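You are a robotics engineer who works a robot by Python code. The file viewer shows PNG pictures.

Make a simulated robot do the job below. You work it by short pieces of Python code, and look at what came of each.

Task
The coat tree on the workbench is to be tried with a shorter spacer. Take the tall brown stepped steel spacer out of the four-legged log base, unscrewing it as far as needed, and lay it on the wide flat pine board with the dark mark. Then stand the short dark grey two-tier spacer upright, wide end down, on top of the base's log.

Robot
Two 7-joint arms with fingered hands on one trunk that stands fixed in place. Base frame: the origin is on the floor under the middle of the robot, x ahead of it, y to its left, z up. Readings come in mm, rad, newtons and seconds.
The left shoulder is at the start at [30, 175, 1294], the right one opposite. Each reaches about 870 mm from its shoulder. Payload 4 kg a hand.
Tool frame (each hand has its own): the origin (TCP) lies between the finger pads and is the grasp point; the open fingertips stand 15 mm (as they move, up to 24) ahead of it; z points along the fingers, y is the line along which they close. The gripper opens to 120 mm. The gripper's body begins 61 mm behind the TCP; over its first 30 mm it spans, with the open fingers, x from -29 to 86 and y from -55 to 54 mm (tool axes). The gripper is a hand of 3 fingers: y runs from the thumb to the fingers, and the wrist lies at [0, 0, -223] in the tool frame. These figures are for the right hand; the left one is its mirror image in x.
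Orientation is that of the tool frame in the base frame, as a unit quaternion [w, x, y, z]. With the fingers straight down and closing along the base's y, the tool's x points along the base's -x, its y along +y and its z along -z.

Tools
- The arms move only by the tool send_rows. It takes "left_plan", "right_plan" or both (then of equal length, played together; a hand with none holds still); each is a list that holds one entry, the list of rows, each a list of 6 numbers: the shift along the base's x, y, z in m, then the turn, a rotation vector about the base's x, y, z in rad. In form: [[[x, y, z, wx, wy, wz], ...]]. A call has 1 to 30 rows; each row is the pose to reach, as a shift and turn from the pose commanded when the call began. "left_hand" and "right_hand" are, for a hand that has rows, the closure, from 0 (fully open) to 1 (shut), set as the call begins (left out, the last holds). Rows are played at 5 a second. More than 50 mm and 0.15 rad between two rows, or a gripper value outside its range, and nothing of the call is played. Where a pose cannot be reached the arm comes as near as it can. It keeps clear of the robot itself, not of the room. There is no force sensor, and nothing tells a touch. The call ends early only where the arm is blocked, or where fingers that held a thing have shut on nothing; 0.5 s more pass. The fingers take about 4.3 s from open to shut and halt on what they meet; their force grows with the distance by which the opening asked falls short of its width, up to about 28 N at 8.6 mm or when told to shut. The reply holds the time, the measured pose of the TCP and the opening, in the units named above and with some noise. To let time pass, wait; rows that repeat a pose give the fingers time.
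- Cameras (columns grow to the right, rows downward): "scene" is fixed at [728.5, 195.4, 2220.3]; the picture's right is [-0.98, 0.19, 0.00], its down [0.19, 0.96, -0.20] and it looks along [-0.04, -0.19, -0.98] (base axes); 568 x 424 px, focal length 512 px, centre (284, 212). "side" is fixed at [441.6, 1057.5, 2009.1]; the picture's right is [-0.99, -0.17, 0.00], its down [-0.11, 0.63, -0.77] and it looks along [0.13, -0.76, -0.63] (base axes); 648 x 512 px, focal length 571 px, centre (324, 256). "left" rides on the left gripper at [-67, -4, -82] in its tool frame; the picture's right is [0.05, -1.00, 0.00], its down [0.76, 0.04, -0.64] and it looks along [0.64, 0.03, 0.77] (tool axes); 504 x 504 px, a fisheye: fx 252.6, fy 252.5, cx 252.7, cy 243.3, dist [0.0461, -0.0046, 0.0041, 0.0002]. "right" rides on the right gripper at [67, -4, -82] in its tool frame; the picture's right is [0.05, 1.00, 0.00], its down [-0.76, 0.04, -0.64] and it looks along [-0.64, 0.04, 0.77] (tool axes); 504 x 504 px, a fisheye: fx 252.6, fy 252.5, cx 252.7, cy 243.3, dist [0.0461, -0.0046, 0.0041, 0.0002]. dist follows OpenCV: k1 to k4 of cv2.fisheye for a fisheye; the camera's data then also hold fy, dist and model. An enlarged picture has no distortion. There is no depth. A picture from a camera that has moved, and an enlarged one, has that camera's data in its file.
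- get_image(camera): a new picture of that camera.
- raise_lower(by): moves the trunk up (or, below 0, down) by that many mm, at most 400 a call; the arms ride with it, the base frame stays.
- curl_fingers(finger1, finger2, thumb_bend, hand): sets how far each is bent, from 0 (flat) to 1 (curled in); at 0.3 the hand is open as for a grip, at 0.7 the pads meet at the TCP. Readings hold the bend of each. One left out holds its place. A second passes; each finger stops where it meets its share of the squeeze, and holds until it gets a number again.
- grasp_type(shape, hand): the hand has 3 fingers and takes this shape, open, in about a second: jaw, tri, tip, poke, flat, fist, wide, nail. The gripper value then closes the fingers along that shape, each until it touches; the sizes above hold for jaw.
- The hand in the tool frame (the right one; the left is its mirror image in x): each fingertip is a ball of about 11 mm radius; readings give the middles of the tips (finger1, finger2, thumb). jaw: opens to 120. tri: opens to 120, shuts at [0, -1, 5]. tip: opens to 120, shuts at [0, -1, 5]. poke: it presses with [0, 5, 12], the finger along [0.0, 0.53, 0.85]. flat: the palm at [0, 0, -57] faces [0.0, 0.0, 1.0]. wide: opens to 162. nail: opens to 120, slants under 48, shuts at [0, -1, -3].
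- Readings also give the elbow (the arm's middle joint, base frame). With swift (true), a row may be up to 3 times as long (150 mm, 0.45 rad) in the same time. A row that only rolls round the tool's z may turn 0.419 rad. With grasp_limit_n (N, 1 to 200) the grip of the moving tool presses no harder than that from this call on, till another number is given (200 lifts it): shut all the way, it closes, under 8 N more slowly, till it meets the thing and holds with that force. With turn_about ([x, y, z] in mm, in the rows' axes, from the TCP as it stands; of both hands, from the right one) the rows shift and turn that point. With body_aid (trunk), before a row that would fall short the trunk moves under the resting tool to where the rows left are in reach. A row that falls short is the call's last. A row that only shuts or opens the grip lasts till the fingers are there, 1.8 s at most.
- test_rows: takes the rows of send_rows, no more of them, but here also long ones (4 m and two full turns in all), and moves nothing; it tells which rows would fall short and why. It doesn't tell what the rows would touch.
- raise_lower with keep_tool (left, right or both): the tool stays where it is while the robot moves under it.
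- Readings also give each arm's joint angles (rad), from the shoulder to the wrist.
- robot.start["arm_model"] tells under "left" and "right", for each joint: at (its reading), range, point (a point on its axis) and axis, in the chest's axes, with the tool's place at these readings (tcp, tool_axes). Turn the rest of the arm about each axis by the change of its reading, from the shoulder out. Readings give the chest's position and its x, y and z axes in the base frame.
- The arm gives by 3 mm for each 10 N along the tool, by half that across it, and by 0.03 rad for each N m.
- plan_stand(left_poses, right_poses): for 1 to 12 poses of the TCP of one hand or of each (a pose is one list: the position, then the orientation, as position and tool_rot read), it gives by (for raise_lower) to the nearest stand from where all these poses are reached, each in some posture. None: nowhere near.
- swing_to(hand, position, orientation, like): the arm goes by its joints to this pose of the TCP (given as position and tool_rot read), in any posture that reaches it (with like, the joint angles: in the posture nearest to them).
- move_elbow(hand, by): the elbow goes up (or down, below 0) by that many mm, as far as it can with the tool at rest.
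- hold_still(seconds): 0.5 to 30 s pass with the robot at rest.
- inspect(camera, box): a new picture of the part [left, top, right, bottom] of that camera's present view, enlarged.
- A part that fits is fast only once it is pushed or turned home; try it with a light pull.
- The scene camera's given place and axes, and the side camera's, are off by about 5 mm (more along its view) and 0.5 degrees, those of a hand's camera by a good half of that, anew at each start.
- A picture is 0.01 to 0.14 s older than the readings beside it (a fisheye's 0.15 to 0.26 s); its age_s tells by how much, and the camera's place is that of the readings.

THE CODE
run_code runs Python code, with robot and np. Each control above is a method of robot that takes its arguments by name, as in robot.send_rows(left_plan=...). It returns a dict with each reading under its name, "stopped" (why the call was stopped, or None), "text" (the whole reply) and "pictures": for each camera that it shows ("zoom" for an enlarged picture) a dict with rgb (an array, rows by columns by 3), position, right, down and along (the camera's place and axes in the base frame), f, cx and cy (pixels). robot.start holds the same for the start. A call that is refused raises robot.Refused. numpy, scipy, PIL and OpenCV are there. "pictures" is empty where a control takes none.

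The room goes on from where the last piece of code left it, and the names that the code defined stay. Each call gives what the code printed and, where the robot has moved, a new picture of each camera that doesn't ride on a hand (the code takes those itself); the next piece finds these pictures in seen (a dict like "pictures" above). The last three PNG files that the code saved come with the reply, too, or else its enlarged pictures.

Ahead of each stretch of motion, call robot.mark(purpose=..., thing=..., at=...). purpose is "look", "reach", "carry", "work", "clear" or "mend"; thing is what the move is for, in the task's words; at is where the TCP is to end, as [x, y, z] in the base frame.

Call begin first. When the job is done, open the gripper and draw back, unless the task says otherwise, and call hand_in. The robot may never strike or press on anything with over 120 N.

Request:
begin()

```text
The code runs in /workdir/runs/start0.
t: 0.0
left_position: [437.3, 91.9, 1500.5]
left_tool_rot: [0.0, 0.0, 1.0, -0.001]
left_finger_gap: 119.9
left_shape: jaw
left_bend: [0.3, 0.3, 0.3]
left_fingertips: [[-14.9, 71.5, 4.2], [15.4, 71.0, 5.0], [-0.5, -71.4, 3.0]]
left_joint angles: [-0.571, 0.421, -0.113, 0.988, -0.279, 1.885, 1.967]
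left_elbow: [177.4, 191.7, 1597.1]
right_position: [444.5, -327.8, 1495.6]
right_tool_rot: [0.0, 0.0, 1.0, 0.0]
right_finger_gap: 120.2
right_shape: jaw
right_bend: [0.3, 0.3, 0.3]
right_fingertips: [[15.1, 70.2, 4.3], [-14.8, 69.9, 5.1], [-0.1, -72.5, 3.8]]
right_joint angles: [0.016, 0.332, 0.03, 0.862, -0.384, 1.929, -1.698]
right_elbow: [172.2, -279.8, 1578.8]
trunk travel left (down, up): [-356.0, 184.0]
chest position: [1.6, 0.1, 1293.4]
chest axes: [[1.0, 0.0, -0.0004], [0.0, 1.0, 0.0], [0.0004, 0.0, 1.0]]
at 0 s; pictures: scene, side
```

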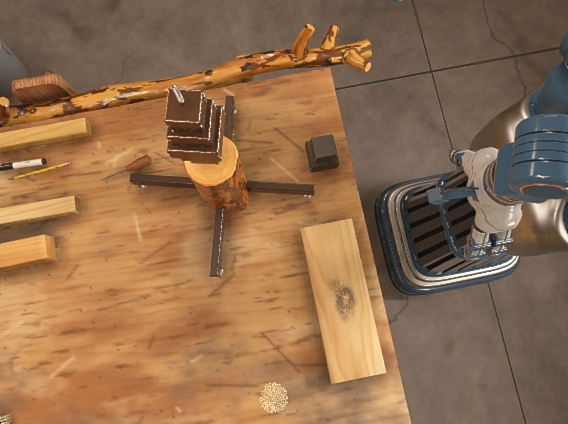

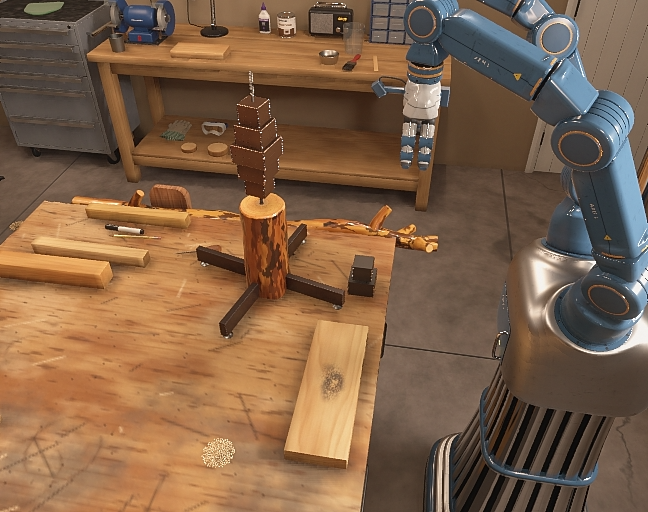

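```python
import json
from PIL import Image
print(robot.start.keys())
print(json.dumps(robot.start['arm_model'],default=str))
for k,v in robot.start['pictures'].items():
    print(k,{a:(b if a!='rgb' else b.shape) for a,b in v.items()})
z1=robot.inspect(camera='side',box=[200,60,320,230])
z2=robot.inspect(camera='scene',box=[140,70,270,220])
z3=robot.inspect(camera='side',box=[180,180,400,350])
for z in (z1,z2,z3):
    print({a:(b if a!='rgb' else b.shape) for a,b in z['pictures']['zoom'].items()})
```

```text
dict_keys(['stopped', 'text', 't', 'left_position', 'left_tool_rot', 'left_finger_gap', 'left_shape', 'left_bend', 'left_fingertips', 'left_joint angles', 'left_elbow', 'right_position', 'right_tool_rot', 'right_finger_gap', 'right_shape', 'right_bend', 'right_fingertips', 'right_joint angles', 'right_elbow', 'trunk travel left (down, up)', 'chest position', 'chest axes', 'pictures', 'arm_model'])
{"left": {"at": [-0.56985, 0.41993, -0.11275, 0.98821, -0.27995, 1.88443, 1.96699], "range": [[-2.25147, 2.25147], [-1.46608, 2.05949], [-2.56563, 2.56563], [0.03491, 2.56563], [-2.86234, 2.86234], [-2.00713, 2.00713], [-3.00197, 3.00197]], "point": [[29.6, 120.2, -150.1], [29.5, 175.0, 0.2], [63.8, 185.6, 93.4], [173.4, 192.1, 302.0], [253.6, 169.3, 365.3], [436.9, 92.6, 429.8], [436.9, 92.6, 359.8]], "axis": [[-0.0003, 0.3429, 0.9394], [0.5397, 0.7909, -0.2885], [-0.343, -0.1064, -0.9333], [0.4497, 0.8537, -0.2626], [-0.8774, 0.3671, -0.3089], [0.3859, 0.9225, 0.0002], [-0.0005, 0.0, 1.0]], "slides": [false, false, false, false, false, false, false], "tcp": [437.0, 92.6, 207.2], "tool_axes": [[-1.0, 0.0, -0.0005], [0.0, 1.0, 0.0], [0.0005, 0.0, -1.0]]}, "right": {"at": [0.01501, 0.33091, 0.02967, 0.86184, -0.38467, 1.92807, -1.69768], "range": [[-2.25147, 2.25147], [-1.46608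, 2.05949], [-2.56563, 2.56563], [0.03491, 2.56563], [-2.86234, 2.86234], [-2.00713, 2.00713], [-3.00197, 3.00197]], "point": [[29.6, -120.1, -150.1], [29.5, -175.0, 0.2], [61.9, -207.8, 88.7], [171.6, -279.9, 284.6], [249.7, -303.5, 350.2], [443.8, -328.3, 423.3], [443.8, -328.3, 353.3]], "axis": [[0.0003, 0.3429, -0.9394], [0.015, 0.9393, 0.3429], [0.3246, -0.3289, 0.8869], [-0.013, 0.936, 0.3519], [0.9292, -0.1186, 0.35], [0.1265, 0.992, 0.0004], [0.0004, 0.0003, -1.0]], "slides": [false, false, false, false, false, false, false], "tcp": [443.8, -328.2, 200.8], "tool_axes": [[-1.0, 0.0, -0.0004], [0.0, 1.0, 0.0003], [0.0004, 0.0003, -1.0]]}}
scene {'position': array([ 728.5,  195.4, 2220.3]), 'right': array([-0.9809,  0.1947,  0.    ]), 'down': array([ 0.1909,  0.9619, -0.1957]), 'along': array([-0.0381, -0.192 , -0.9807]), 'f': 511.7, 'cx': 284.0, 'cy': 212.0, 'age_s': 0.031, 'rgb': (424, 568, 3)}
right {'position': array([ 377.9, -332.2, 1577.1]), 'right': array([-0.0544,  0.9985, -0.    ]), 'down': array([0.7653, 0.0416, 0.6424]), 'along': array([ 0.6415,  0.0349, -0.7664]), 'f': 252.6, 'cx': 252.7, 'cy': 243.3, 'fy': 252.5, 'dist': array([ 0.0461, -0.0046,  0.0041,  0.0002]), 'model': 'fisheye', 'age_s': 0.236, 'rgb': (504, 504, 3)}
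left {'position': array([ 504.4,   88.9, 1583. ]), 'right': array([-5.460e-02, -9.985e-01,  3.000e-04]), 'down': array([-0.7648,  0.042 ,  0.643 ]), 'along': array([-0.642 ,  0.0349, -0.7659]), 'f': 252.6, 'cx': 252.7, 'cy': 243.3, 'fy': 252.5, 'dist': array([ 0.0461, -0.0046,  0.0041,  0.0002]), 'model': 'fisheye', 'age_s': 0.189, 'rgb': (504, 504, 3)}
side {'position': array([ 441.6, 1057.5, 2009.1]), 'right': array([-0.9854, -0.1702,  0.    ]), 'down': array([-0.108 ,  0.6254, -0.7728]), 'along': array([ 0.1315, -0.7615, -0.6346]), 'f': 571.3, 'cx': 324.0, 'cy': 256.0, 'age_s': 0.018, 'rgb': (512, 648, 3)}
{'position': array([ 441.6, 1057.5, 2009.1]), 'right': array([-0.9854, -0.1702,  0.    ]), 'down': array([-0.108 ,  0.6254, -0.7728]), 'along': array([ 0.1315, -0.7615, -0.6346]), 'f': 1720.5, 'cx': 516.8, 'cy': 590.3, 'age_s': 0.018, 'rgb': (512, 648, 3)}
{'position': array([ 728.5,  195.4, 2220.3]), 'right': array([-0.9809,  0.1947,  0.    ]), 'down': array([ 0.1909,  0.9619, -0.1957]), 'along': array([-0.0381, -0.192 , -0.9807]), 'f': 1446.3, 'cx': 507.3, 'cy': 401.4, 'age_s': 0.031, 'rgb': (424, 568, 3)}
{'position': array([ 441.6, 1057.5, 2009.1]), 'right': array([-0.9854, -0.1702,  0.    ]), 'down': array([-0.108 ,  0.6254, -0.7728]), 'along': array([ 0.1315, -0.7615, -0.6346]), 'f': 1682.6, 'cx': 424.1, 'cy': 229.5, 'age_s': 0.018, 'rgb': (512, 648, 3)}
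at 0 s; pictures: 002_zoom.png, 003_zoom.png, 004_zoom.png
```

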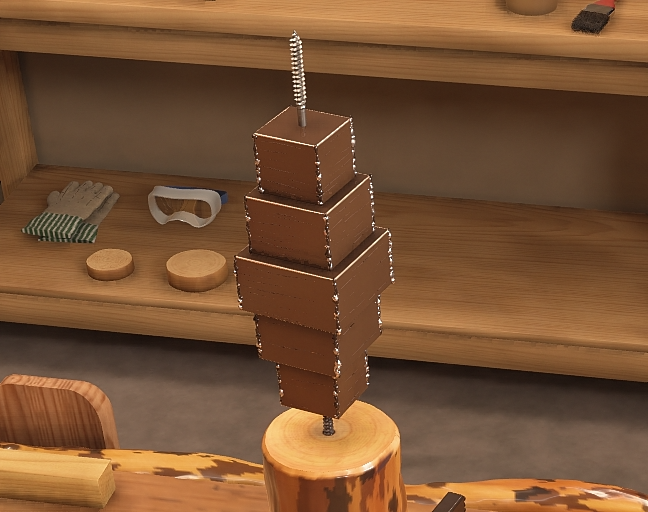

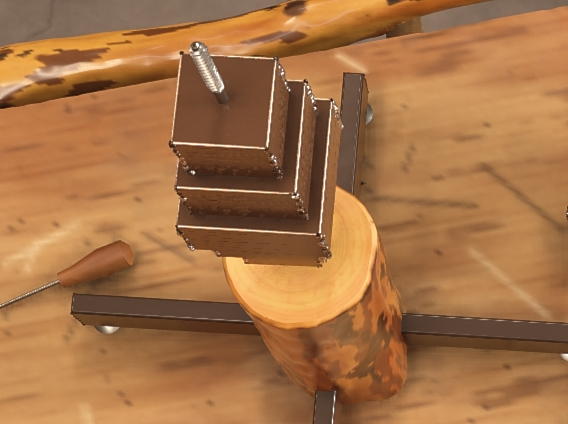

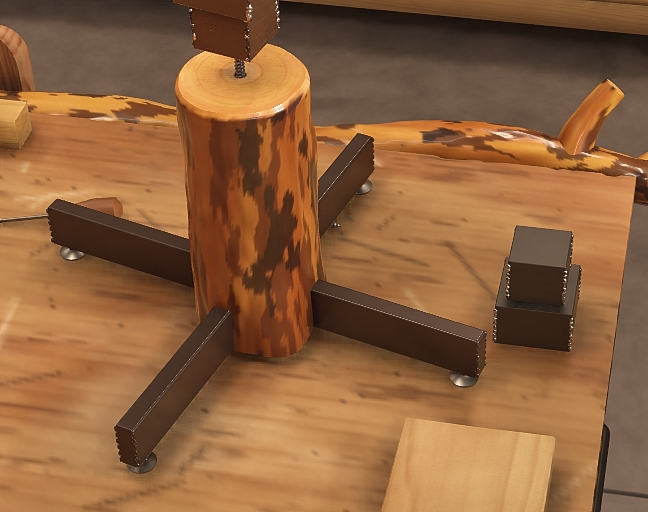

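```python
import cv2
def save(p,name):
    Image.fromarray(np.asarray(p['rgb']).astype(np.uint8)).save(name)
def ray(p,u,v):
    if p.get('model')=='fisheye':
        K=np.array([[p['f'],0,p['cx']],[0,p['fy'],p['cy']],[0,0,1.]])
        x,y=cv2.fisheye.undistortPoints(np.array([[[u,v]]],float),K,np.array(p['dist'],float))[0,0]
    else:
        x=(u-p['cx'])/p['f'];y=(v-p['cy'])/p['f']
    d=np.array(p['along'])+x*np.array(p['right'])+y*np.array(p['down'])
    return np.array(p['position'],float),d/np.linalg.norm(d)
def tri(*obs):
    A=np.zeros((3,3));b=np.zeros(3);R=[]
    for p,u,v in obs:
        o,d=ray(p,u,v);M=np.eye(3)-np.outer(d,d);A+=M;b+=M@o;R.append((o,M))
    X=np.linalg.solve(A,b)
    return X.round(1),[round(float(np.linalg.norm(M@(X-o))),1) for o,M in R]
def onz(p,u,v,z):
    o,d=ray(p,u,v);return (o+d*(z-o[2])/d[2]).round(1)
def proj(p,X):
    X=np.atleast_2d(np.array(X,float))-np.array(p['position'])
    c=np.stack([X@p['right'],X@p['down'],X@p['along']],1)
    if p.get('model')=='fisheye':
        r=np.hypot(c[:,0],c[:,1]);th=np.arctan2(r,c[:,2]);k=p['dist']
        td=th*(1+k[0]*th**2+k[1]*th**4+k[2]*th**6+k[3]*th**8)
        return np.stack([p['cx']+p['f']*td*c[:,0]/r,p['cy']+p['fy']*td*c[:,1]/r],1)
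    return np.stack([p['cx']+p['f']*c[:,0]/c[:,2],p['cy']+p['f']*c[:,1]/c[:,2]],1)
def zoom(cam,box): return robot.inspect(camera=cam,box=box)['pictures']['zoom']
Z1,Z2,Z3=[z['pictures']['zoom'] for z in (z1,z2,z3)]
print('tip',tri((Z1,295,32),(Z2,197,44)))
print('screw root',tri((Z1,302,125),(Z2,224,102)))
# top corners
print(tri((Z1,254,133),(Z2,171,143)),tri((Z1,317,146),(Z2,267,149)),tri((Z1,352,118),(Z2,276,58)),tri((Z1,291,107),(Z2,181,53)))
print('tier2',tri((Z1,246,196),(Z2,177,188)),tri((Z1,326,212),(Z2,295,195)),tri((Z1,371,175),(Z2,305,81)))
print('tier3',tri((Z1,236,256),(Z2,178,226)),tri((Z1,335,279),(Z2,321,235)),tri((Z1,389,230),(Z2,332,100)))
save(robot.start['pictures']['right'],'r.png');save(robot.start['pictures']['left'],'l.png')
```

```text
tip (array([ 822.8, -163.1, 1511.9]), [0.9, 0.9])
screw root (array([ 823. , -161.9, 1438.3]), [0.8, 0.8])
(array([ 856.6, -143.7, 1437.2]), [1.0, 1.0]) (array([ 802.9, -129.6, 1437.1]), [1.4, 1.4]) (array([ 788.8, -183.6, 1437. ]), [1.3, 1.3]) (array([ 842.5, -197.9, 1435.9]), [1.3, 1.3])
tier2 (array([ 865.8, -136.1, 1387.1]), [0.9, 0.9]) (array([ 796. , -117.4, 1388.6]), [1.2, 1.2]) (array([ 777.8, -189.6, 1386.6]), [1.3, 1.3])
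tier3 (array([ 877.7, -131.1, 1335.8]), [0.6, 0.6]) (array([ 789.1, -107.1, 1336.3]), [0.6, 0.6]) (array([ 766.4, -196.7, 1335. ]), [0.7, 0.7])
at 0 s; pictures: r.png, l.png
```

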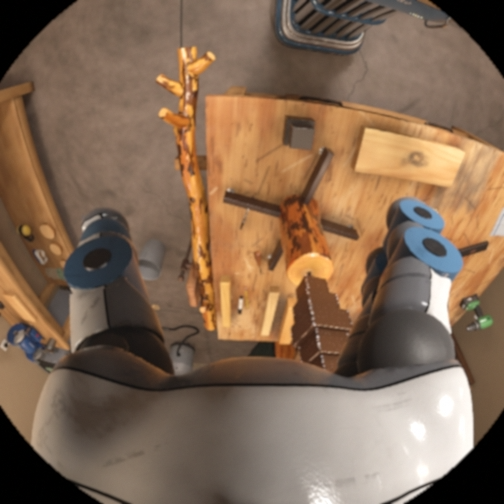

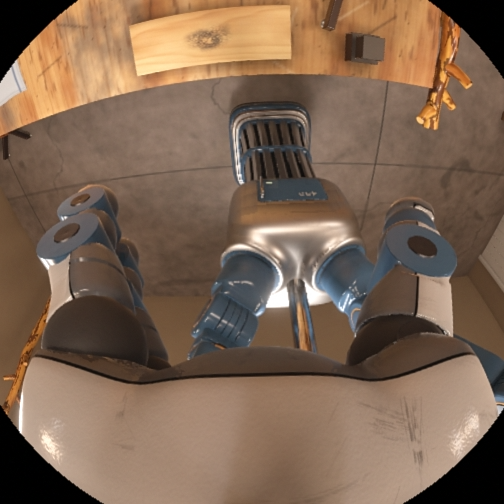

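```python
Z4=zoom('side',[225,165,301,225])
Z5=zoom('side',[325,243,401,303])
Z6=zoom('scene',[285,125,360,181])
```

```text
at 0 s; pictures: 005_zoom.png, 006_zoom.png, 007_zoom.png
```

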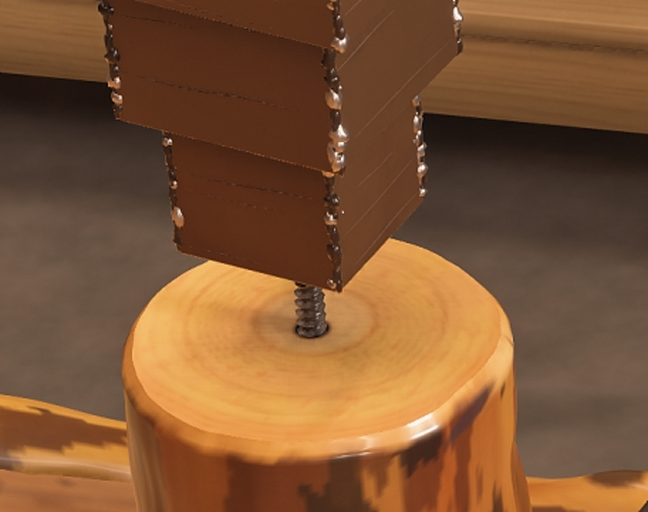

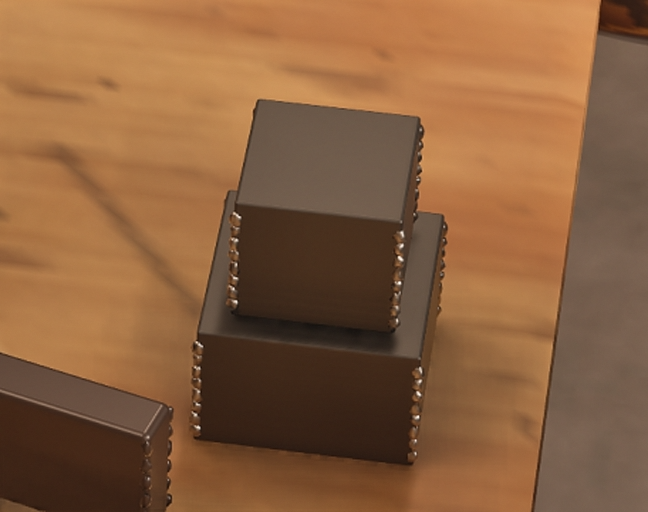

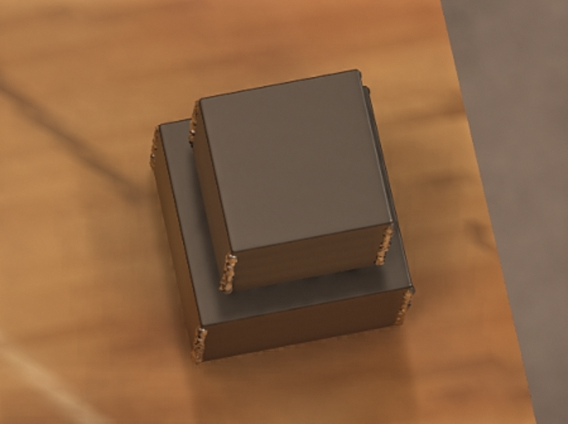

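```python
print('short top',[tri((Z5,*a),(Z6,*b)) for a,b in [((236,204),(232,252)),((403,222),(391,221)),((419,117),(359,70)),((258,100),(199,99))]])
print('short mid',[tri((Z5,*a),(Z6,*b)) for a,b in [((199,334),(202,325)),((422,358),(412,286)),((228,191),(159,124))]])
print('short bot',[tri((Z5,*a),(Z6,*b)) for a,b in [((196,439),(198,361)),((412,464),(402,324))]])
def atxy(p,u,v,xy):
    o,d=ray(p,u,v);t=(np.array(xy)-o[:2])@d[:2]/(d[:2]@d[:2]);return (o+t*d).round(1)
print('hole',atxy(Z4,312,329,(822,-164)))
print('bottom corner',atxy(Z4,338,292,(802.5,-129.6)),atxy(Z4,179,250,(856.6,-143.7)))
print('tier4 corner',atxy(Z4,338,173,(796,-118)))
Z7=zoom('side',[250,310,450,470])
Z8=zoom('scene',[230,205,470,395])
Z9=zoom('right',[260,180,370,370])
print({a:(b if a!='rgb' else b.shape) for a,b in Z9.items()})
```

```text
short top [(array([ 571.7, -175.4,  953.1]), [0.0, 0.0]), (array([ 516. , -175.7,  953. ]), [0.2, 0.2]), (array([ 515.9, -230.2,  954.1]), [0.3, 0.3]), (array([ 571.5, -231.2,  953. ]), [0.0, 0.0])]
short mid [(array([ 581.4, -166.3,  901.4]), [0.1, 0.1]), (array([ 505.6, -165.5,  902.8]), [0.1, 0.1]), (array([ 581.4, -241.9,  901.8]), [0.3, 0.3])]
short bot [(array([ 580.6, -166.4,  852.7]), [0.6, 0.6]), (array([ 505.2, -165. ,  854.5]), [1.0, 1.0])]
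hole [ 821.8 -164.1 1148.7]
bottom corner [ 802.  -129.8 1187.4] [ 855.7 -144.  1187.3]
tier4 corner [ 795.6 -118.1 1237.6]
{'position': array([ 377.9, -332.2, 1577.1]), 'right': array([-0.0544,  0.9985, -0.    ]), 'down': array([0.7653, 0.0416, 0.6424]), 'along': array([ 0.6415,  0.0349, -0.7664]), 'f': 589.6, 'cx': 84.6, 'cy': 160.8, 'age_s': 0.236, 'rgb': (504, 504, 3)}
at 0 s; pictures: 008_zoom.png, 009_zoom.png, 010_zoom.png
```

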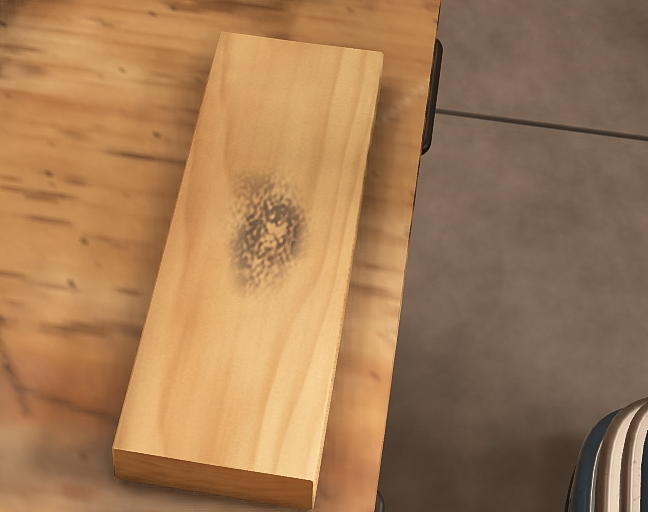

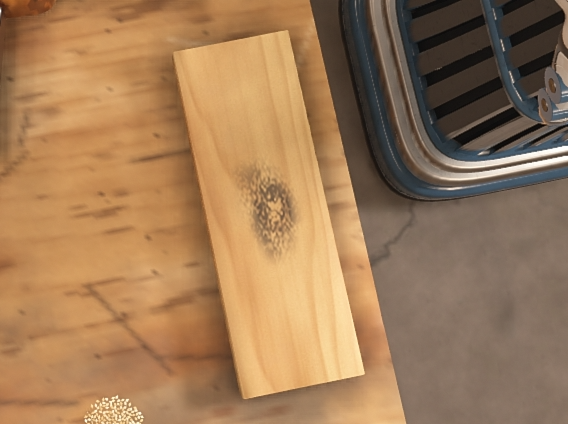

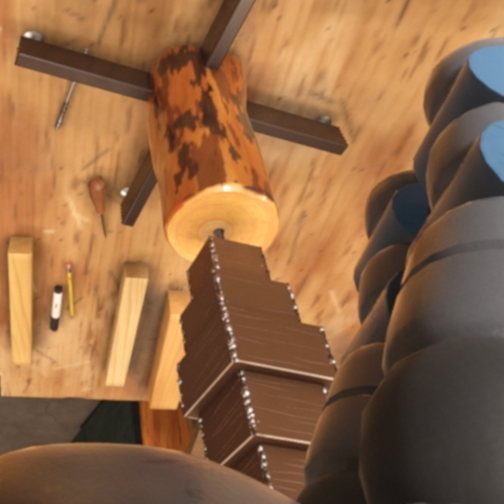

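```python
print('board',[tri((Z7,*a),(Z8,*b)) for a,b in [((221,32),(175,51)),((383,52),(288,30)),((316,479),(364,375)),((112,448),(245,398))]])
from scipy.spatial.transform import Rotation as Rot
from scipy.optimize import least_squares
AM=robot.start['arm_model']
def fk(side,q,chest=np.array([1.6,0.1,1293.4]),full=False):
    m=AM[side];R=np.eye(3);t=np.zeros(3);pts=[]
    for i in range(7):
        a=np.array(m['axis'][i]);a=a/np.linalg.norm(a);p=np.array(m['point'][i])
        pts.append(R@p+t+chest)
        Ri=Rot.from_rotvec(a*(q[i]-m['at'][i])).as_matrix()
        t=R@(p-Ri@p)+t;R=R@Ri
    P=R@np.array(m['tcp'])+t+chest;Rt=R@np.array(m['tool_axes']).T
    return (P,Rt,pts) if full else (P,Rt)
def quat(R):
    x,y,z,w=Rot.from_matrix(R).as_quat();return [float(w),float(x),float(y),float(z)]
def mat(q): return Rot.from_quat([q[1],q[2],q[3],q[0]]).as_matrix()
def Rside(head,pitch=0,camup=True,side='right'):
    h=np.radians(head);p=np.radians(pitch)
    z=np.array([np.cos(h)*np.cos(p),np.sin(h)*np.cos(p),-np.sin(p)])
    y=np.array([-np.sin(h),np.cos(h),0])
    if camup==(side=='right'): y=-y
    return np.stack([np.cross(y,z),y,z],1)
def ik(side,P,R,q0,chest=np.array([1.6,0.1,1293.4]),w=0.5):
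    rg=np.array(AM[side]['range'])
    q0=np.clip(q0,rg[:,0]+1e-3,rg[:,1]-1e-3)
    def f(q):
        p,r=fk(side,q,chest)
        return np.r_[p-P,300*Rot.from_matrix(r@R.T).as_rotvec(),w*(q-q0)]
    s=least_squares(f,q0,bounds=(rg[:,0],rg[:,1]))
    return s.x,np.linalg.norm(s.fun[:6])
AX=np.array([822.3,-163.7,0])
for side in ('right','left'):
  P,R,pts=fk(side,AM[side]['at'],full=True)
  print(side,np.linalg.norm(pts[3]-pts[1]),np.linalg.norm(pts[5]-pts[3]))
  for camup in (True,False):
    for h in (-60,-50,-45,-40,-30,-15,0,15,30,40,45):
        q0=np.array(AM[side]['at']);q0[5]=0.3
        if camup==(side=='right'): q0[6]+=np.pi*(1 if side=='right' else -1)
        q,e=ik(side,AX+[0,0,1312],Rside(h,0,camup,side),q0)
        print(side,camup,h,q.round(2),round(e,1))
```

```text
board [(array([642.2, -14.1, 889. ]), [1.5, 1.5]), (array([504.9, -12.9, 890.2]), [0.5, 0.5]), (array([506.7, 386.3, 888.9]), [0.5, 0.5]), (array([644.9, 385.4, 887.7]), [2.1, 2.1])]
right 334.7831835681116 309.3106690691416
right True -60 [-0.35  1.75 -2.57  0.27  0.72  1.12  3.  ] 54.1
right True -50 [-0.33  1.74 -2.57  0.26  0.73  0.99  3.  ] 24.6
right True -45 [-0.32  1.73 -2.57  0.26  0.74  0.92  3.  ] 10.3
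right True -40 [-0.42  1.75 -2.17  0.45  0.37  0.72  3.  ] 0.0
right True -30 [-0.59  1.75 -1.89  0.87  0.14  0.28  3.  ] 0.0
right True -15 [-0.2   1.05 -0.15  1.12  0.59 -0.73  0.88] 0.0
right True 0 [-0.08  0.97 -0.09  1.2   0.05 -0.6   1.26] 0.0
right True 15 [ 0.18  0.98  0.23  1.14 -0.65 -0.47  1.6 ] 0.0
right True 30 [ 0.12  1.05 -0.06  0.91 -1.3  -0.67  2.43] 0.0
right True 40 [ 0.44  1.36  1.16  0.56  0.12  0.62 -0.01] 0.0
right True 45 [ 0.29  1.4   0.93  0.22  0.31  0.89 -0.01] 5.6
right False -60 [-0.31  1.54 -0.38  0.22 -1.56  1.22  0.1 ] 53.8
right False -50 [-0.31  1.54 -0.5   0.22 -1.45  1.08  0.1 ] 24.3
right False -45 [-0.32  1.55 -0.67  0.22 -1.29  0.99  0.1 ] 10.1
right False -40 [-0.41  1.49 -0.9   0.45 -1.16  0.83  0.23] 0.0
right False -30 [-0.39  1.24 -0.47  0.87 -1.93  0.78  0.62] 0.0
right False -15 [-0.2   1.05 -0.15  1.12  0.59 -0.73 -2.26] 0.0
right False 0 [-0.08  0.97 -0.09  1.2   0.05 -0.6  -1.89] 0.0
right False 15 [ 0.18  0.98  0.23  1.14 -0.65 -0.47 -1.54] 0.0
right False 30 [ 0.58  1.4   1.4   0.91 -0.45  0.24 -2.78] 0.0
right False 40 [ 0.46  1.43  1.45  0.56 -0.28  0.62 -3.  ] 0.0
right False 45 [ 0.3   1.51  2.01  0.23 -0.85  0.92 -3.  ] 5.7
left 334.7877835286108 309.298140957879
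left True -60 [-0.13  1.56  0.95  0.22  0.29  0.64 -0.01] 45.6
left True -50 [-0.27  1.53 -0.13  0.22 -1.63 -0.56  2.98] 23.7
left True -45 [-0.31  1.54 -0.34  0.22 -1.4  -0.49  2.95] 14.5
left True -40 [-0.35  1.55 -0.46  0.23 -1.23 -0.41  2.92] 6.7
left True -30 [-0.37  1.46 -0.09  0.44 -0.75 -0.22  2.07] 0.0
left True -15 [-0.5   1.51 -0.32  0.41  0.82 -0.26  0.77] 0.0
left True 0 [-0.61  1.77 -2.1   0.22  0.37  0.4   3.  ] 16.9
left True 15 [-0.64  1.82 -2.43  0.22  0.68  0.68  3.  ] 48.9
left True 30 [-0.66  1.84 -2.57  0.24  0.8   0.9   3.  ] 87.9
left True 40 [-0.68  1.85 -2.57  0.25  0.79  1.03  3.  ] 116.4
left True 45 [-0.69  1.85 -2.57  0.25  0.78  1.09  3.  ] 131.1
left False -60 [-0.19  1.52  0.27  0.22 -2.09 -0.69 -0.11] 45.5
left False -50 [-0.27  1.53 -0.1   0.22 -1.67 -0.56 -0.17] 23.7
left False -45 [-0.3   1.54 -0.26  0.22 -1.48 -0.48 -0.19] 14.5
left False -40 [-0.35  1.55 -0.45  0.23 -1.24 -0.41 -0.22] 6.7
left False -30 [-0.37  1.46 -0.09  0.44 -0.75 -0.22 -1.07] 0.0
left False -15 [-0.5   1.51 -0.32  0.41  0.82 -0.26 -2.37] 0.0
left False 0 [-0.58  1.63 -0.64  0.22 -1.38  0.48  0.18] 16.9
left False 15 [-0.65  1.67 -0.86  0.22 -1.08  0.71  0.11] 48.9
left False 30 [-0.66  1.66 -0.57  0.22 -1.35  0.96  0.11] 87.9
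left False 40 [-0.69  1.67 -0.7   0.22 -1.19  1.08  0.1 ] 116.3
left False 45 [-0.67  1.66 -0.49  0.22 -1.4   1.16  0.1 ] 131.0
at 0 s; pictures: none, as the robot has not moved
```

```python
pr=robot.start['pictures']['right']
P0=np.array(robot.start['right_position']);R0=mat(robot.start['right_tool_rot'])
def toolpt(p,u,v,x,P=P0,R=R0):
    o,d=ray(p,u,v);o=R.T@(o-P);d=R.T@d
    return (o+d*(x-o[0])/d[0]).round(1)
for u,v,x in [(434,247,27),(421,212,26),(97,258,12),(103,220,11),(405,340,22),(360,340,15),(385,260,15),(390,210,15),(165,340,0),(135,260,0),(125,220,0),(120,350,8)]:
    print(u,v,toolpt(pr,u,v,x))
a=zoom('side',[360,60,480,180]);b=zoom('scene',[420,160,540,270])
im=Image.fromarray(pr['rgb'].astype(np.uint8)).resize((1008,1008),Image.LANCZOS);im.save('r.png');save(a,'a.png');save(b,'b.png')
```

```text
434 247 [ 27.   52.9 -32.4]
421 212 [ 26.   61.7 -10.4]
97 258 [ 12.  -53.5 -27.3]
103 220 [ 11.  -63.   -4.2]
405 340 [ 22.   31.5 -59.1]
360 340 [ 15.   24.2 -54.4]
385 260 [ 15.   42.7 -25.7]
390 210 [15.  60.5  7.6]
165 340 [  0.  -26.4 -47.5]
135 260 [  0.  -46.7 -15.1]
125 220 [  0.  -62.2  11.5]
120 350 [  8.  -35.2 -56.2]
at 0 s; pictures: r.png, a.png, b.png
```

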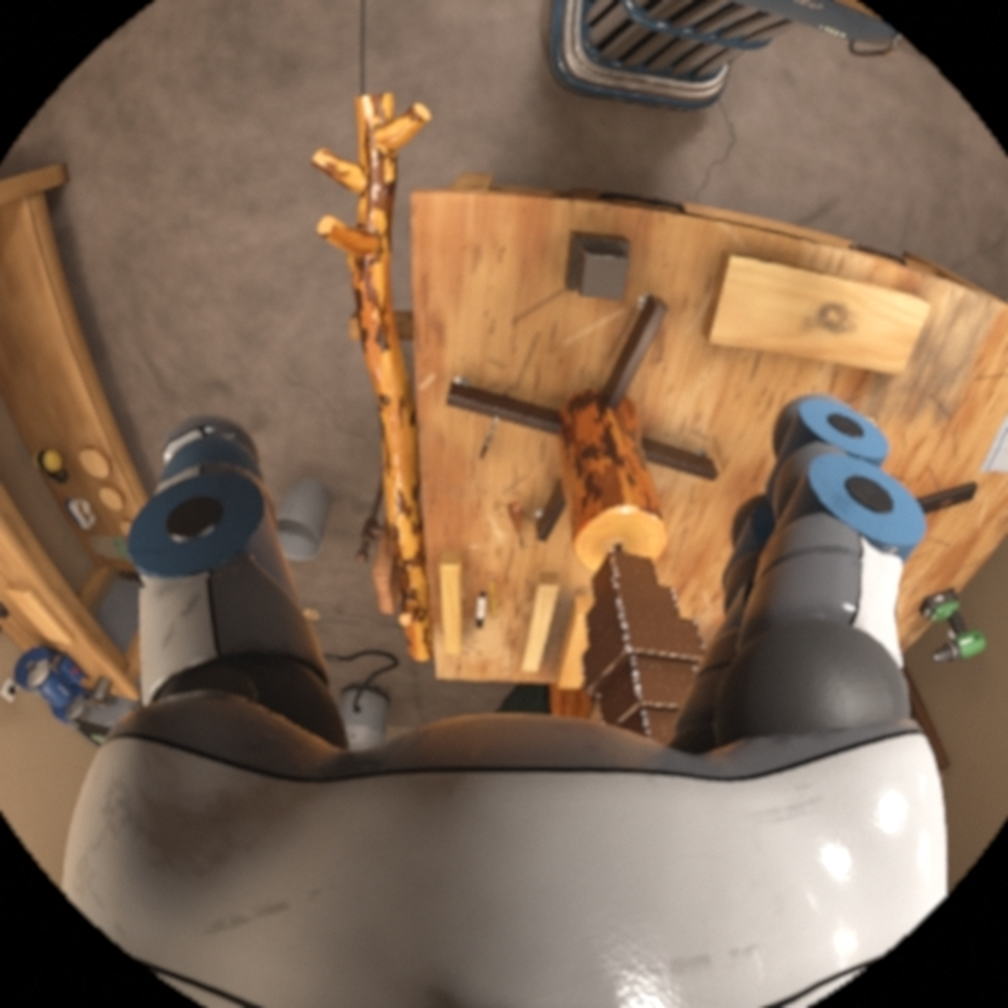

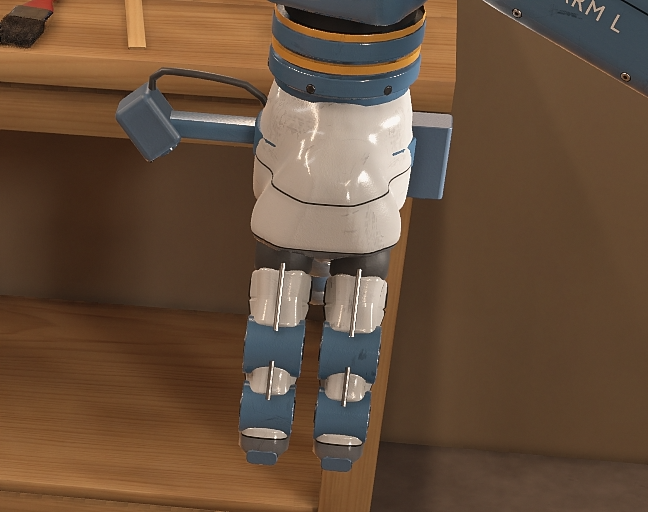

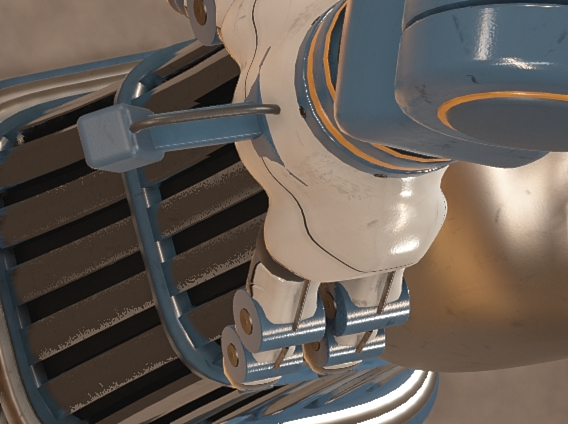

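```python
g=robot.get_image(camera='right');print(g['text'])
def readpose(n=10):
    Ps=[];Rs=[]
    for i in range(n):
        g=robot.get_image(camera='right');Ps.append(g['right_position']);Rs.append(mat(g['right_tool_rot']))
    return np.mean(Ps,0),Rot.from_matrix(np.array(Rs)).mean().as_matrix(),np.std(Ps,0)
try: print(readpose())
except Exception as e: print('err',e)
CMD=[P0.copy(),R0.copy()]
def rows_of(poses):
    return [[list(map(float,np.r_[(P-CMD[0])/1000,Rot.from_matrix(R@CMD[1].T).as_rotvec()])) for P,R in poses]]
def gp(h,d=13,z=1418):
    R=Rside(h,0,False);return (AX+[0,0,z]-d*R[:,2],R)
t=robot.test_rows(right_plan=rows_of([gp(-15,100),gp(-15)]+[gp(h) for h in (0,15,30,36,38,40,42,44)]));print(t['text'])
t=robot.test_rows(right_plan=rows_of([gp(-15,100),gp(-15)]+[gp(h) for h in (-30,-36,-38,-40,-42,-44)]));print(t['text'])
for hh in (38,40,42,44):
    print(hh,robot.plan_stand(right_poses=[list(map(float,gp(h)[0]))+quat(gp(h)[1]) for h in (-hh,hh)])['text'])
```

```text
taken
err 'right_position'
every row is in reach
right fingertips at the last pose, as now bent (base frame): [[768.0, -119.0, 1402.0], [768.0, -119.0, 1432.0], [865.0, -223.0, 1417.0]]
right hand would fall short: row 8 (row 8: the arm is stretched; short by 2.0 mm and 0.07 rad; no clear posture reaches the last pose from here; it does with the tool turned by [0.0, 0.0, 0.524] rad about the base axes; with body_aid the robot looks for a place from which the rows are in reach)
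right fingertips at the last pose, as now bent (base frame): [[865.0, -108.0, 1402.0], [865.0, -108.0, 1432.0], [765.0, -209.0, 1417.0]]
38 by: None
40 by: None
42 by: None
44 by: None
at 0 s; pictures: scene, side
```

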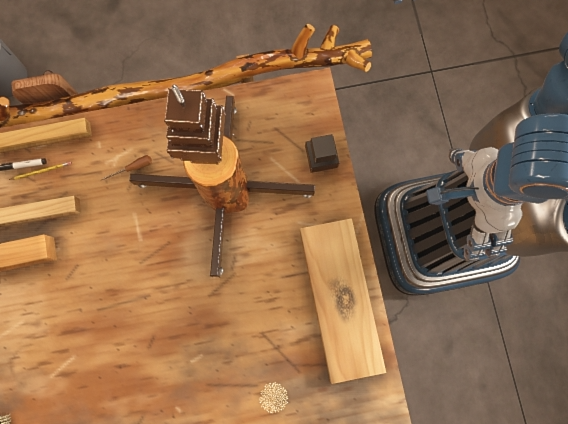

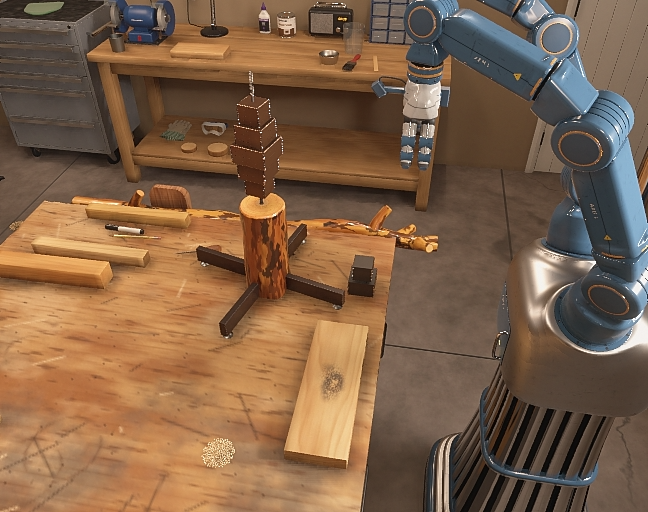

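```python
from scipy.spatial.transform import Slerp
def interp(A,B,n,ease=True):
    s=np.arange(1,n+1)/n
    if ease: s=0.5*s+0.5*(1-np.cos(np.pi*s))/2
    sl=Slerp([0,1],Rot.from_matrix(np.array([A[1],B[1]])))
    return [(A[0]+(B[0]-A[0])*u,sl(min(u,1)).as_matrix()) for u in s]
def show(r):
    P=np.array(r['right_position']);R=mat(r['right_tool_rot'])
    print('t',r['t'],'stop',r['stopped'],'P',P,'dP',(P-CMD[0]).round(1),'dR(deg)',np.degrees(Rot.from_matrix(R@CMD[1].T).as_rotvec()).round(2),'gap',r['right_finger_gap'])
    print('  q',r['right_joint angles'],'elbow',r['right_elbow'],'chest',r['chest position'],'tips',r['right_fingertips'])
def go(poses,**kw):
    global LAST
    r=robot.send_rows(right_plan=rows_of(poses),**kw)
    CMD[0],CMD[1]=poses[-1][0].copy(),poses[-1][1].copy()
    LAST=r;show(r)
    if r['stopped']: print(r['text'])
    return r
robot.mark(purpose='reach',thing='tall brown stepped steel spacer',at=list(map(float,gp(-15)[0])))
r=robot.raise_lower(by=110,keep_tool='right');show(r);print(r['text'])
path=interp(CMD,gp(-15,85),16)
print(robot.test_rows(right_plan=rows_of(path))['text'])
```

```text
t 2.3 stop None P [ 444.6 -327.6 1495.2] dP [ 0.1  0.2 -0.4] dR(deg) [0.   0.11 0.  ] gap 120.2
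  q [0.091, 0.222, 0.002, 1.372, -0.349, 1.52, -1.646] elbow [138.3, -296.4, 1700.2] chest [0.2, 0.1, 1404.2] tips [[15.1, 70.2, 4.3], [-14.8, 69.9, 5.1], [-0.1, -72.5, 3.8]]
t: 2.3
left_position: [438.3, 92.8, 1610.7]
left_tool_rot: [0.0, 0.0, 1.0, -0.001]
left_finger_gap: 119.9
left_shape: jaw
left_bend: [0.3, 0.3, 0.3]
left_fingertips: [[-14.9, 71.5, 4.2], [15.4, 71.0, 5.0], [-0.5, -71.4, 3.0]]
left_joint angles: [-0.567, 0.421, -0.112, 0.99, -0.281, 1.883, 1.967]
left_elbow: [173.1, 191.3, 1706.0]
right_position: [444.6, -327.6, 1495.2]
right_tool_rot: [-0.001, 0.0, 1.0, 0.0]
right_finger_gap: 120.2
right_shape: jaw
right_bend: [0.3, 0.3, 0.3]
right_fingertips: [[15.1, 70.2, 4.3], [-14.8, 69.9, 5.1], [-0.1, -72.5, 3.8]]
right_joint angles: [0.091, 0.222, 0.002, 1.372, -0.349, 1.52, -1.646]
right_elbow: [138.3, -296.4, 1700.2]
trunk travel left (down, up): [-466.0, 74.0]
chest position: [0.2, 0.1, 1404.2]
chest axes: [[1.0, 0.0, -0.0003], [0.0, 1.0, 0.0], [0.0003, 0.0, 1.0]]
every row is in reach
right fingertips at the last pose, as now bent (base frame): [[763.0, -76.0, 1402.0], [763.0, -76.0, 1432.0], [724.0, -212.0, 1417.0]]
at 2 s; pictures: scene, side
```

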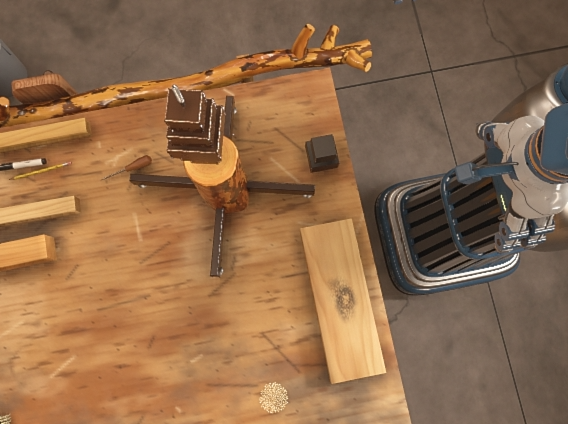

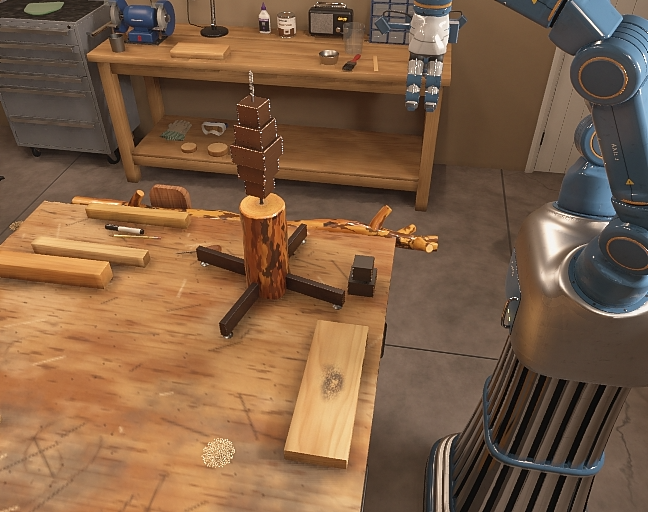

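```python
r=go(path)
H1=robot.get_image(camera='right')['pictures']['right']
HZ=zoom('right',[150,40,354,244])
S1=zoom('side',[215,60,345,165]);C1=zoom('scene',[150,50,300,180])
```

```text
t 5.9 stop None P [ 739.4 -141.7 1415.9] dP [-0.8  0.  -2.1] dR(deg) [-0.02 -0.16  0.05] gap 120.2
  q [-0.244, 0.86, -0.096, 1.578, -2.621, 1.0, 0.97] elbow [297.9, -178.2, 1605.5] chest [0.6, 0.2, 1404.3] tips [[15.1, 70.2, 4.3], [-14.8, 69.9, 5.1], [-0.1, -72.5, 3.8]]
at 6 s; pictures: scene, side, 027_zoom.png, 028_zoom.png, 029_zoom.png
```

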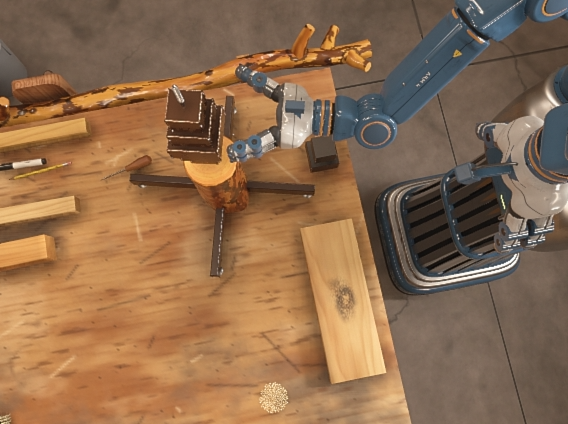

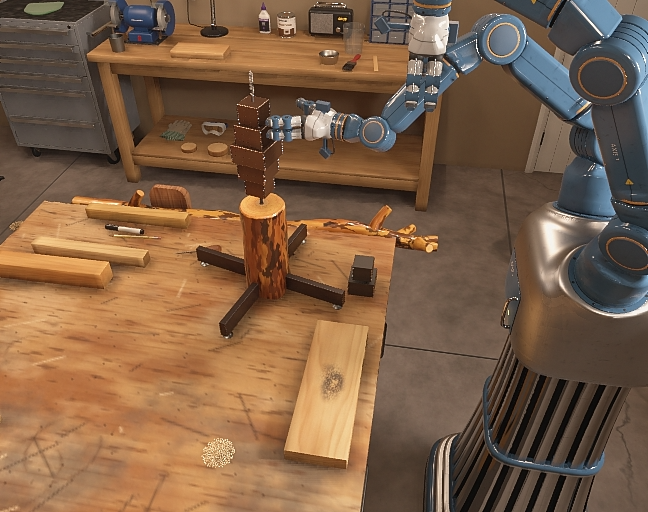

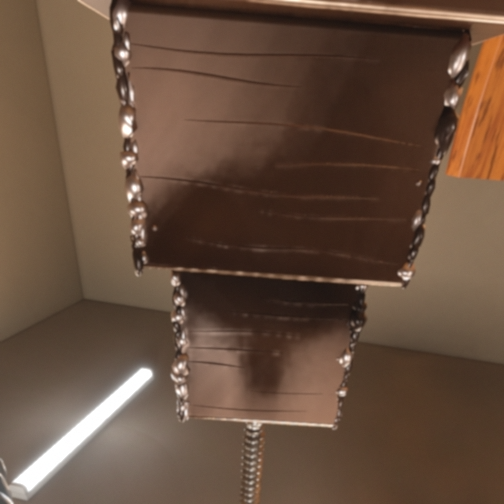

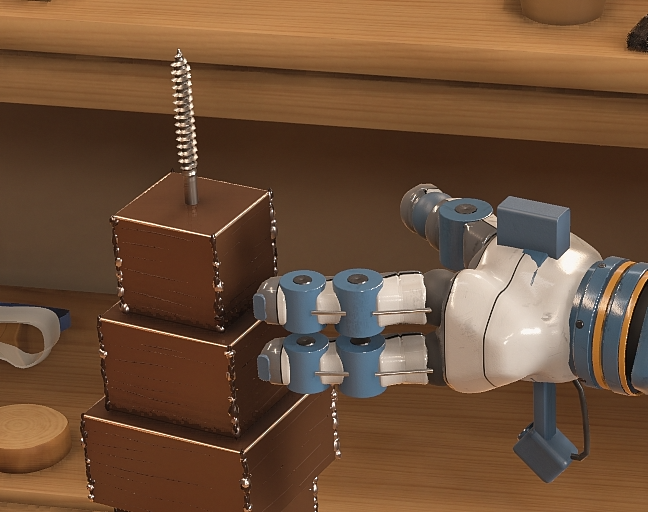

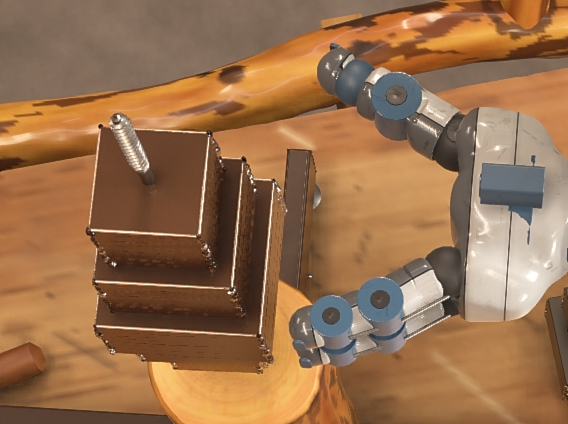

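```python
Pm=np.array(r['right_position']);Rm=mat(r['right_tool_rot'])
def T(X): return (Rm.T@(np.array(X)-Pm)).round(1)
for n,a,b in [('f2 dist',(302,280),(332,315)),('f2 mid',(358,278),(381,298)),('thumb mid',(466,208),(396,95)),('thumb tip',(424,208),(339,72)),('box a',(498,206),(481,193)),('box b',(558,217),(543,196)),('box c',(570,207),(545,167)),('box d',(511,196),(483,164)),
   ('tip',(179,50),(116,117)),('root',(192,204),(150,182)),('c1',(112,217),(90,231)),('c2',(214,237),(199,236)),('c3',(270,191),(210,133)),('c4',(172,172),(101,127))]:
    X,e=tri((S1,*a),(C1,*b));print(n,X,e,'tool',T(X))
tips=[Pm+Rm@np.array(t) for t in r['right_fingertips']]
print(proj(S1,tips),proj(C1,tips))
print('hand cam')
for n,uv,zz in [('top L',(182,420),57),('top R',(337,428),57),('t2 L',(138,268),47.5),('t2 R',(407,284),47.5),('screw',(254,440),85),('screw',(250,500),85)]:
    o,d=ray(HZ,*uv);o=Rm.T@(o-Pm);d=Rm.T@d;print(n,(o+d*(zz-o[2])/d[2]).round(1))
def overlay(p,pts,name,rad=None):
    im=np.ascontiguousarray(p['rgb']).astype(np.uint8).copy();im=cv2.resize(im,None,fx=2,fy=2,interpolation=cv2.INTER_CUBIC)
    for X in pts:
        u=proj(p,X)[0]*2;rr=2 if rad is None else int(2*rad*p['f']/((np.array(X)-p['position'])@p['along']))
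        cv2.circle(im,(int(u[0]),int(u[1])),rr,(0,255,0),1)
    Image.fromarray(im).save(name)
overlay(S1,tips,'a.png',11);overlay(C1,tips,'b.png',11);overlay(H1,tips,'c.png',9)
```

```text
f2 dist [ 746.   -73.6 1446.2] [0.6, 0.6] tool [-30.3  67.5 -11.1]
f2 mid [ 721.   -77.  1447.6] [0.8, 0.8] tool [-31.8  57.8 -34.4]
thumb mid [ 693.2 -186.4 1434.3] [1.2, 1.2] tool [-18.5 -55.1 -33. ]
thumb tip [ 719.2 -210.9 1421.4] [1.1, 1.1] tool [ -5.5 -72.1  -1.6]
box a [ 663.8 -111.6 1470.8] [1.7, 1.7] tool [-55.1   9.6 -80.7]
box b [ 635.1 -104.3 1470.9] [1.7, 1.7] tool [ -55.3    9.2 -110.3]
box c [ 631.5 -118.9 1469.6] [1.2, 1.2] tool [ -54.    -5.8 -110. ]
box d [ 660.2 -126.3 1469.4] [1.4, 1.4] tool [-53.7  -5.5 -80.3]
tip [ 823.3 -162.5 1512.9] [1.4, 1.4] tool [-96.8   1.6  86.7]
root [ 822.8 -163.  1437. ] [0.9, 0.9] tool [-20.9   0.9  86.1]
c1 [ 856.5 -143.2 1436.6] [0.5, 0.5] tool [-20.4  28.8 113.6]
c2 [ 803.3 -130.3 1436.4] [1.0, 1.0] tool [-20.3  27.5  58.9]
c3 [ 789.1 -182.8 1437.4] [0.9, 0.9] tool [-21.3 -26.9  58.7]
c4 [ 842.2 -196.8 1437.1] [0.9, 0.9] tool [-20.9 -26.7 113.6]
[[273.7822113  366.9356892 ]
 [268.786206   306.94596129]
 [412.63860798 216.2279621 ]] [[309.92560794 345.98608034]
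 [302.61799914 326.97351296]
 [331.31383219  74.38570981]]
hand cam
top L [-15.4 -22.   57. ]
top R [-15.7  30.3  57. ]
t2 L [ 33.4 -29.8  47.5]
t2 R [33.3 38.9 47.5]
screw [-39.8   3.5  85. ]
screw [-72.2   3.4  85. ]
at 6 s; pictures: a.png, b.png, c.png
```

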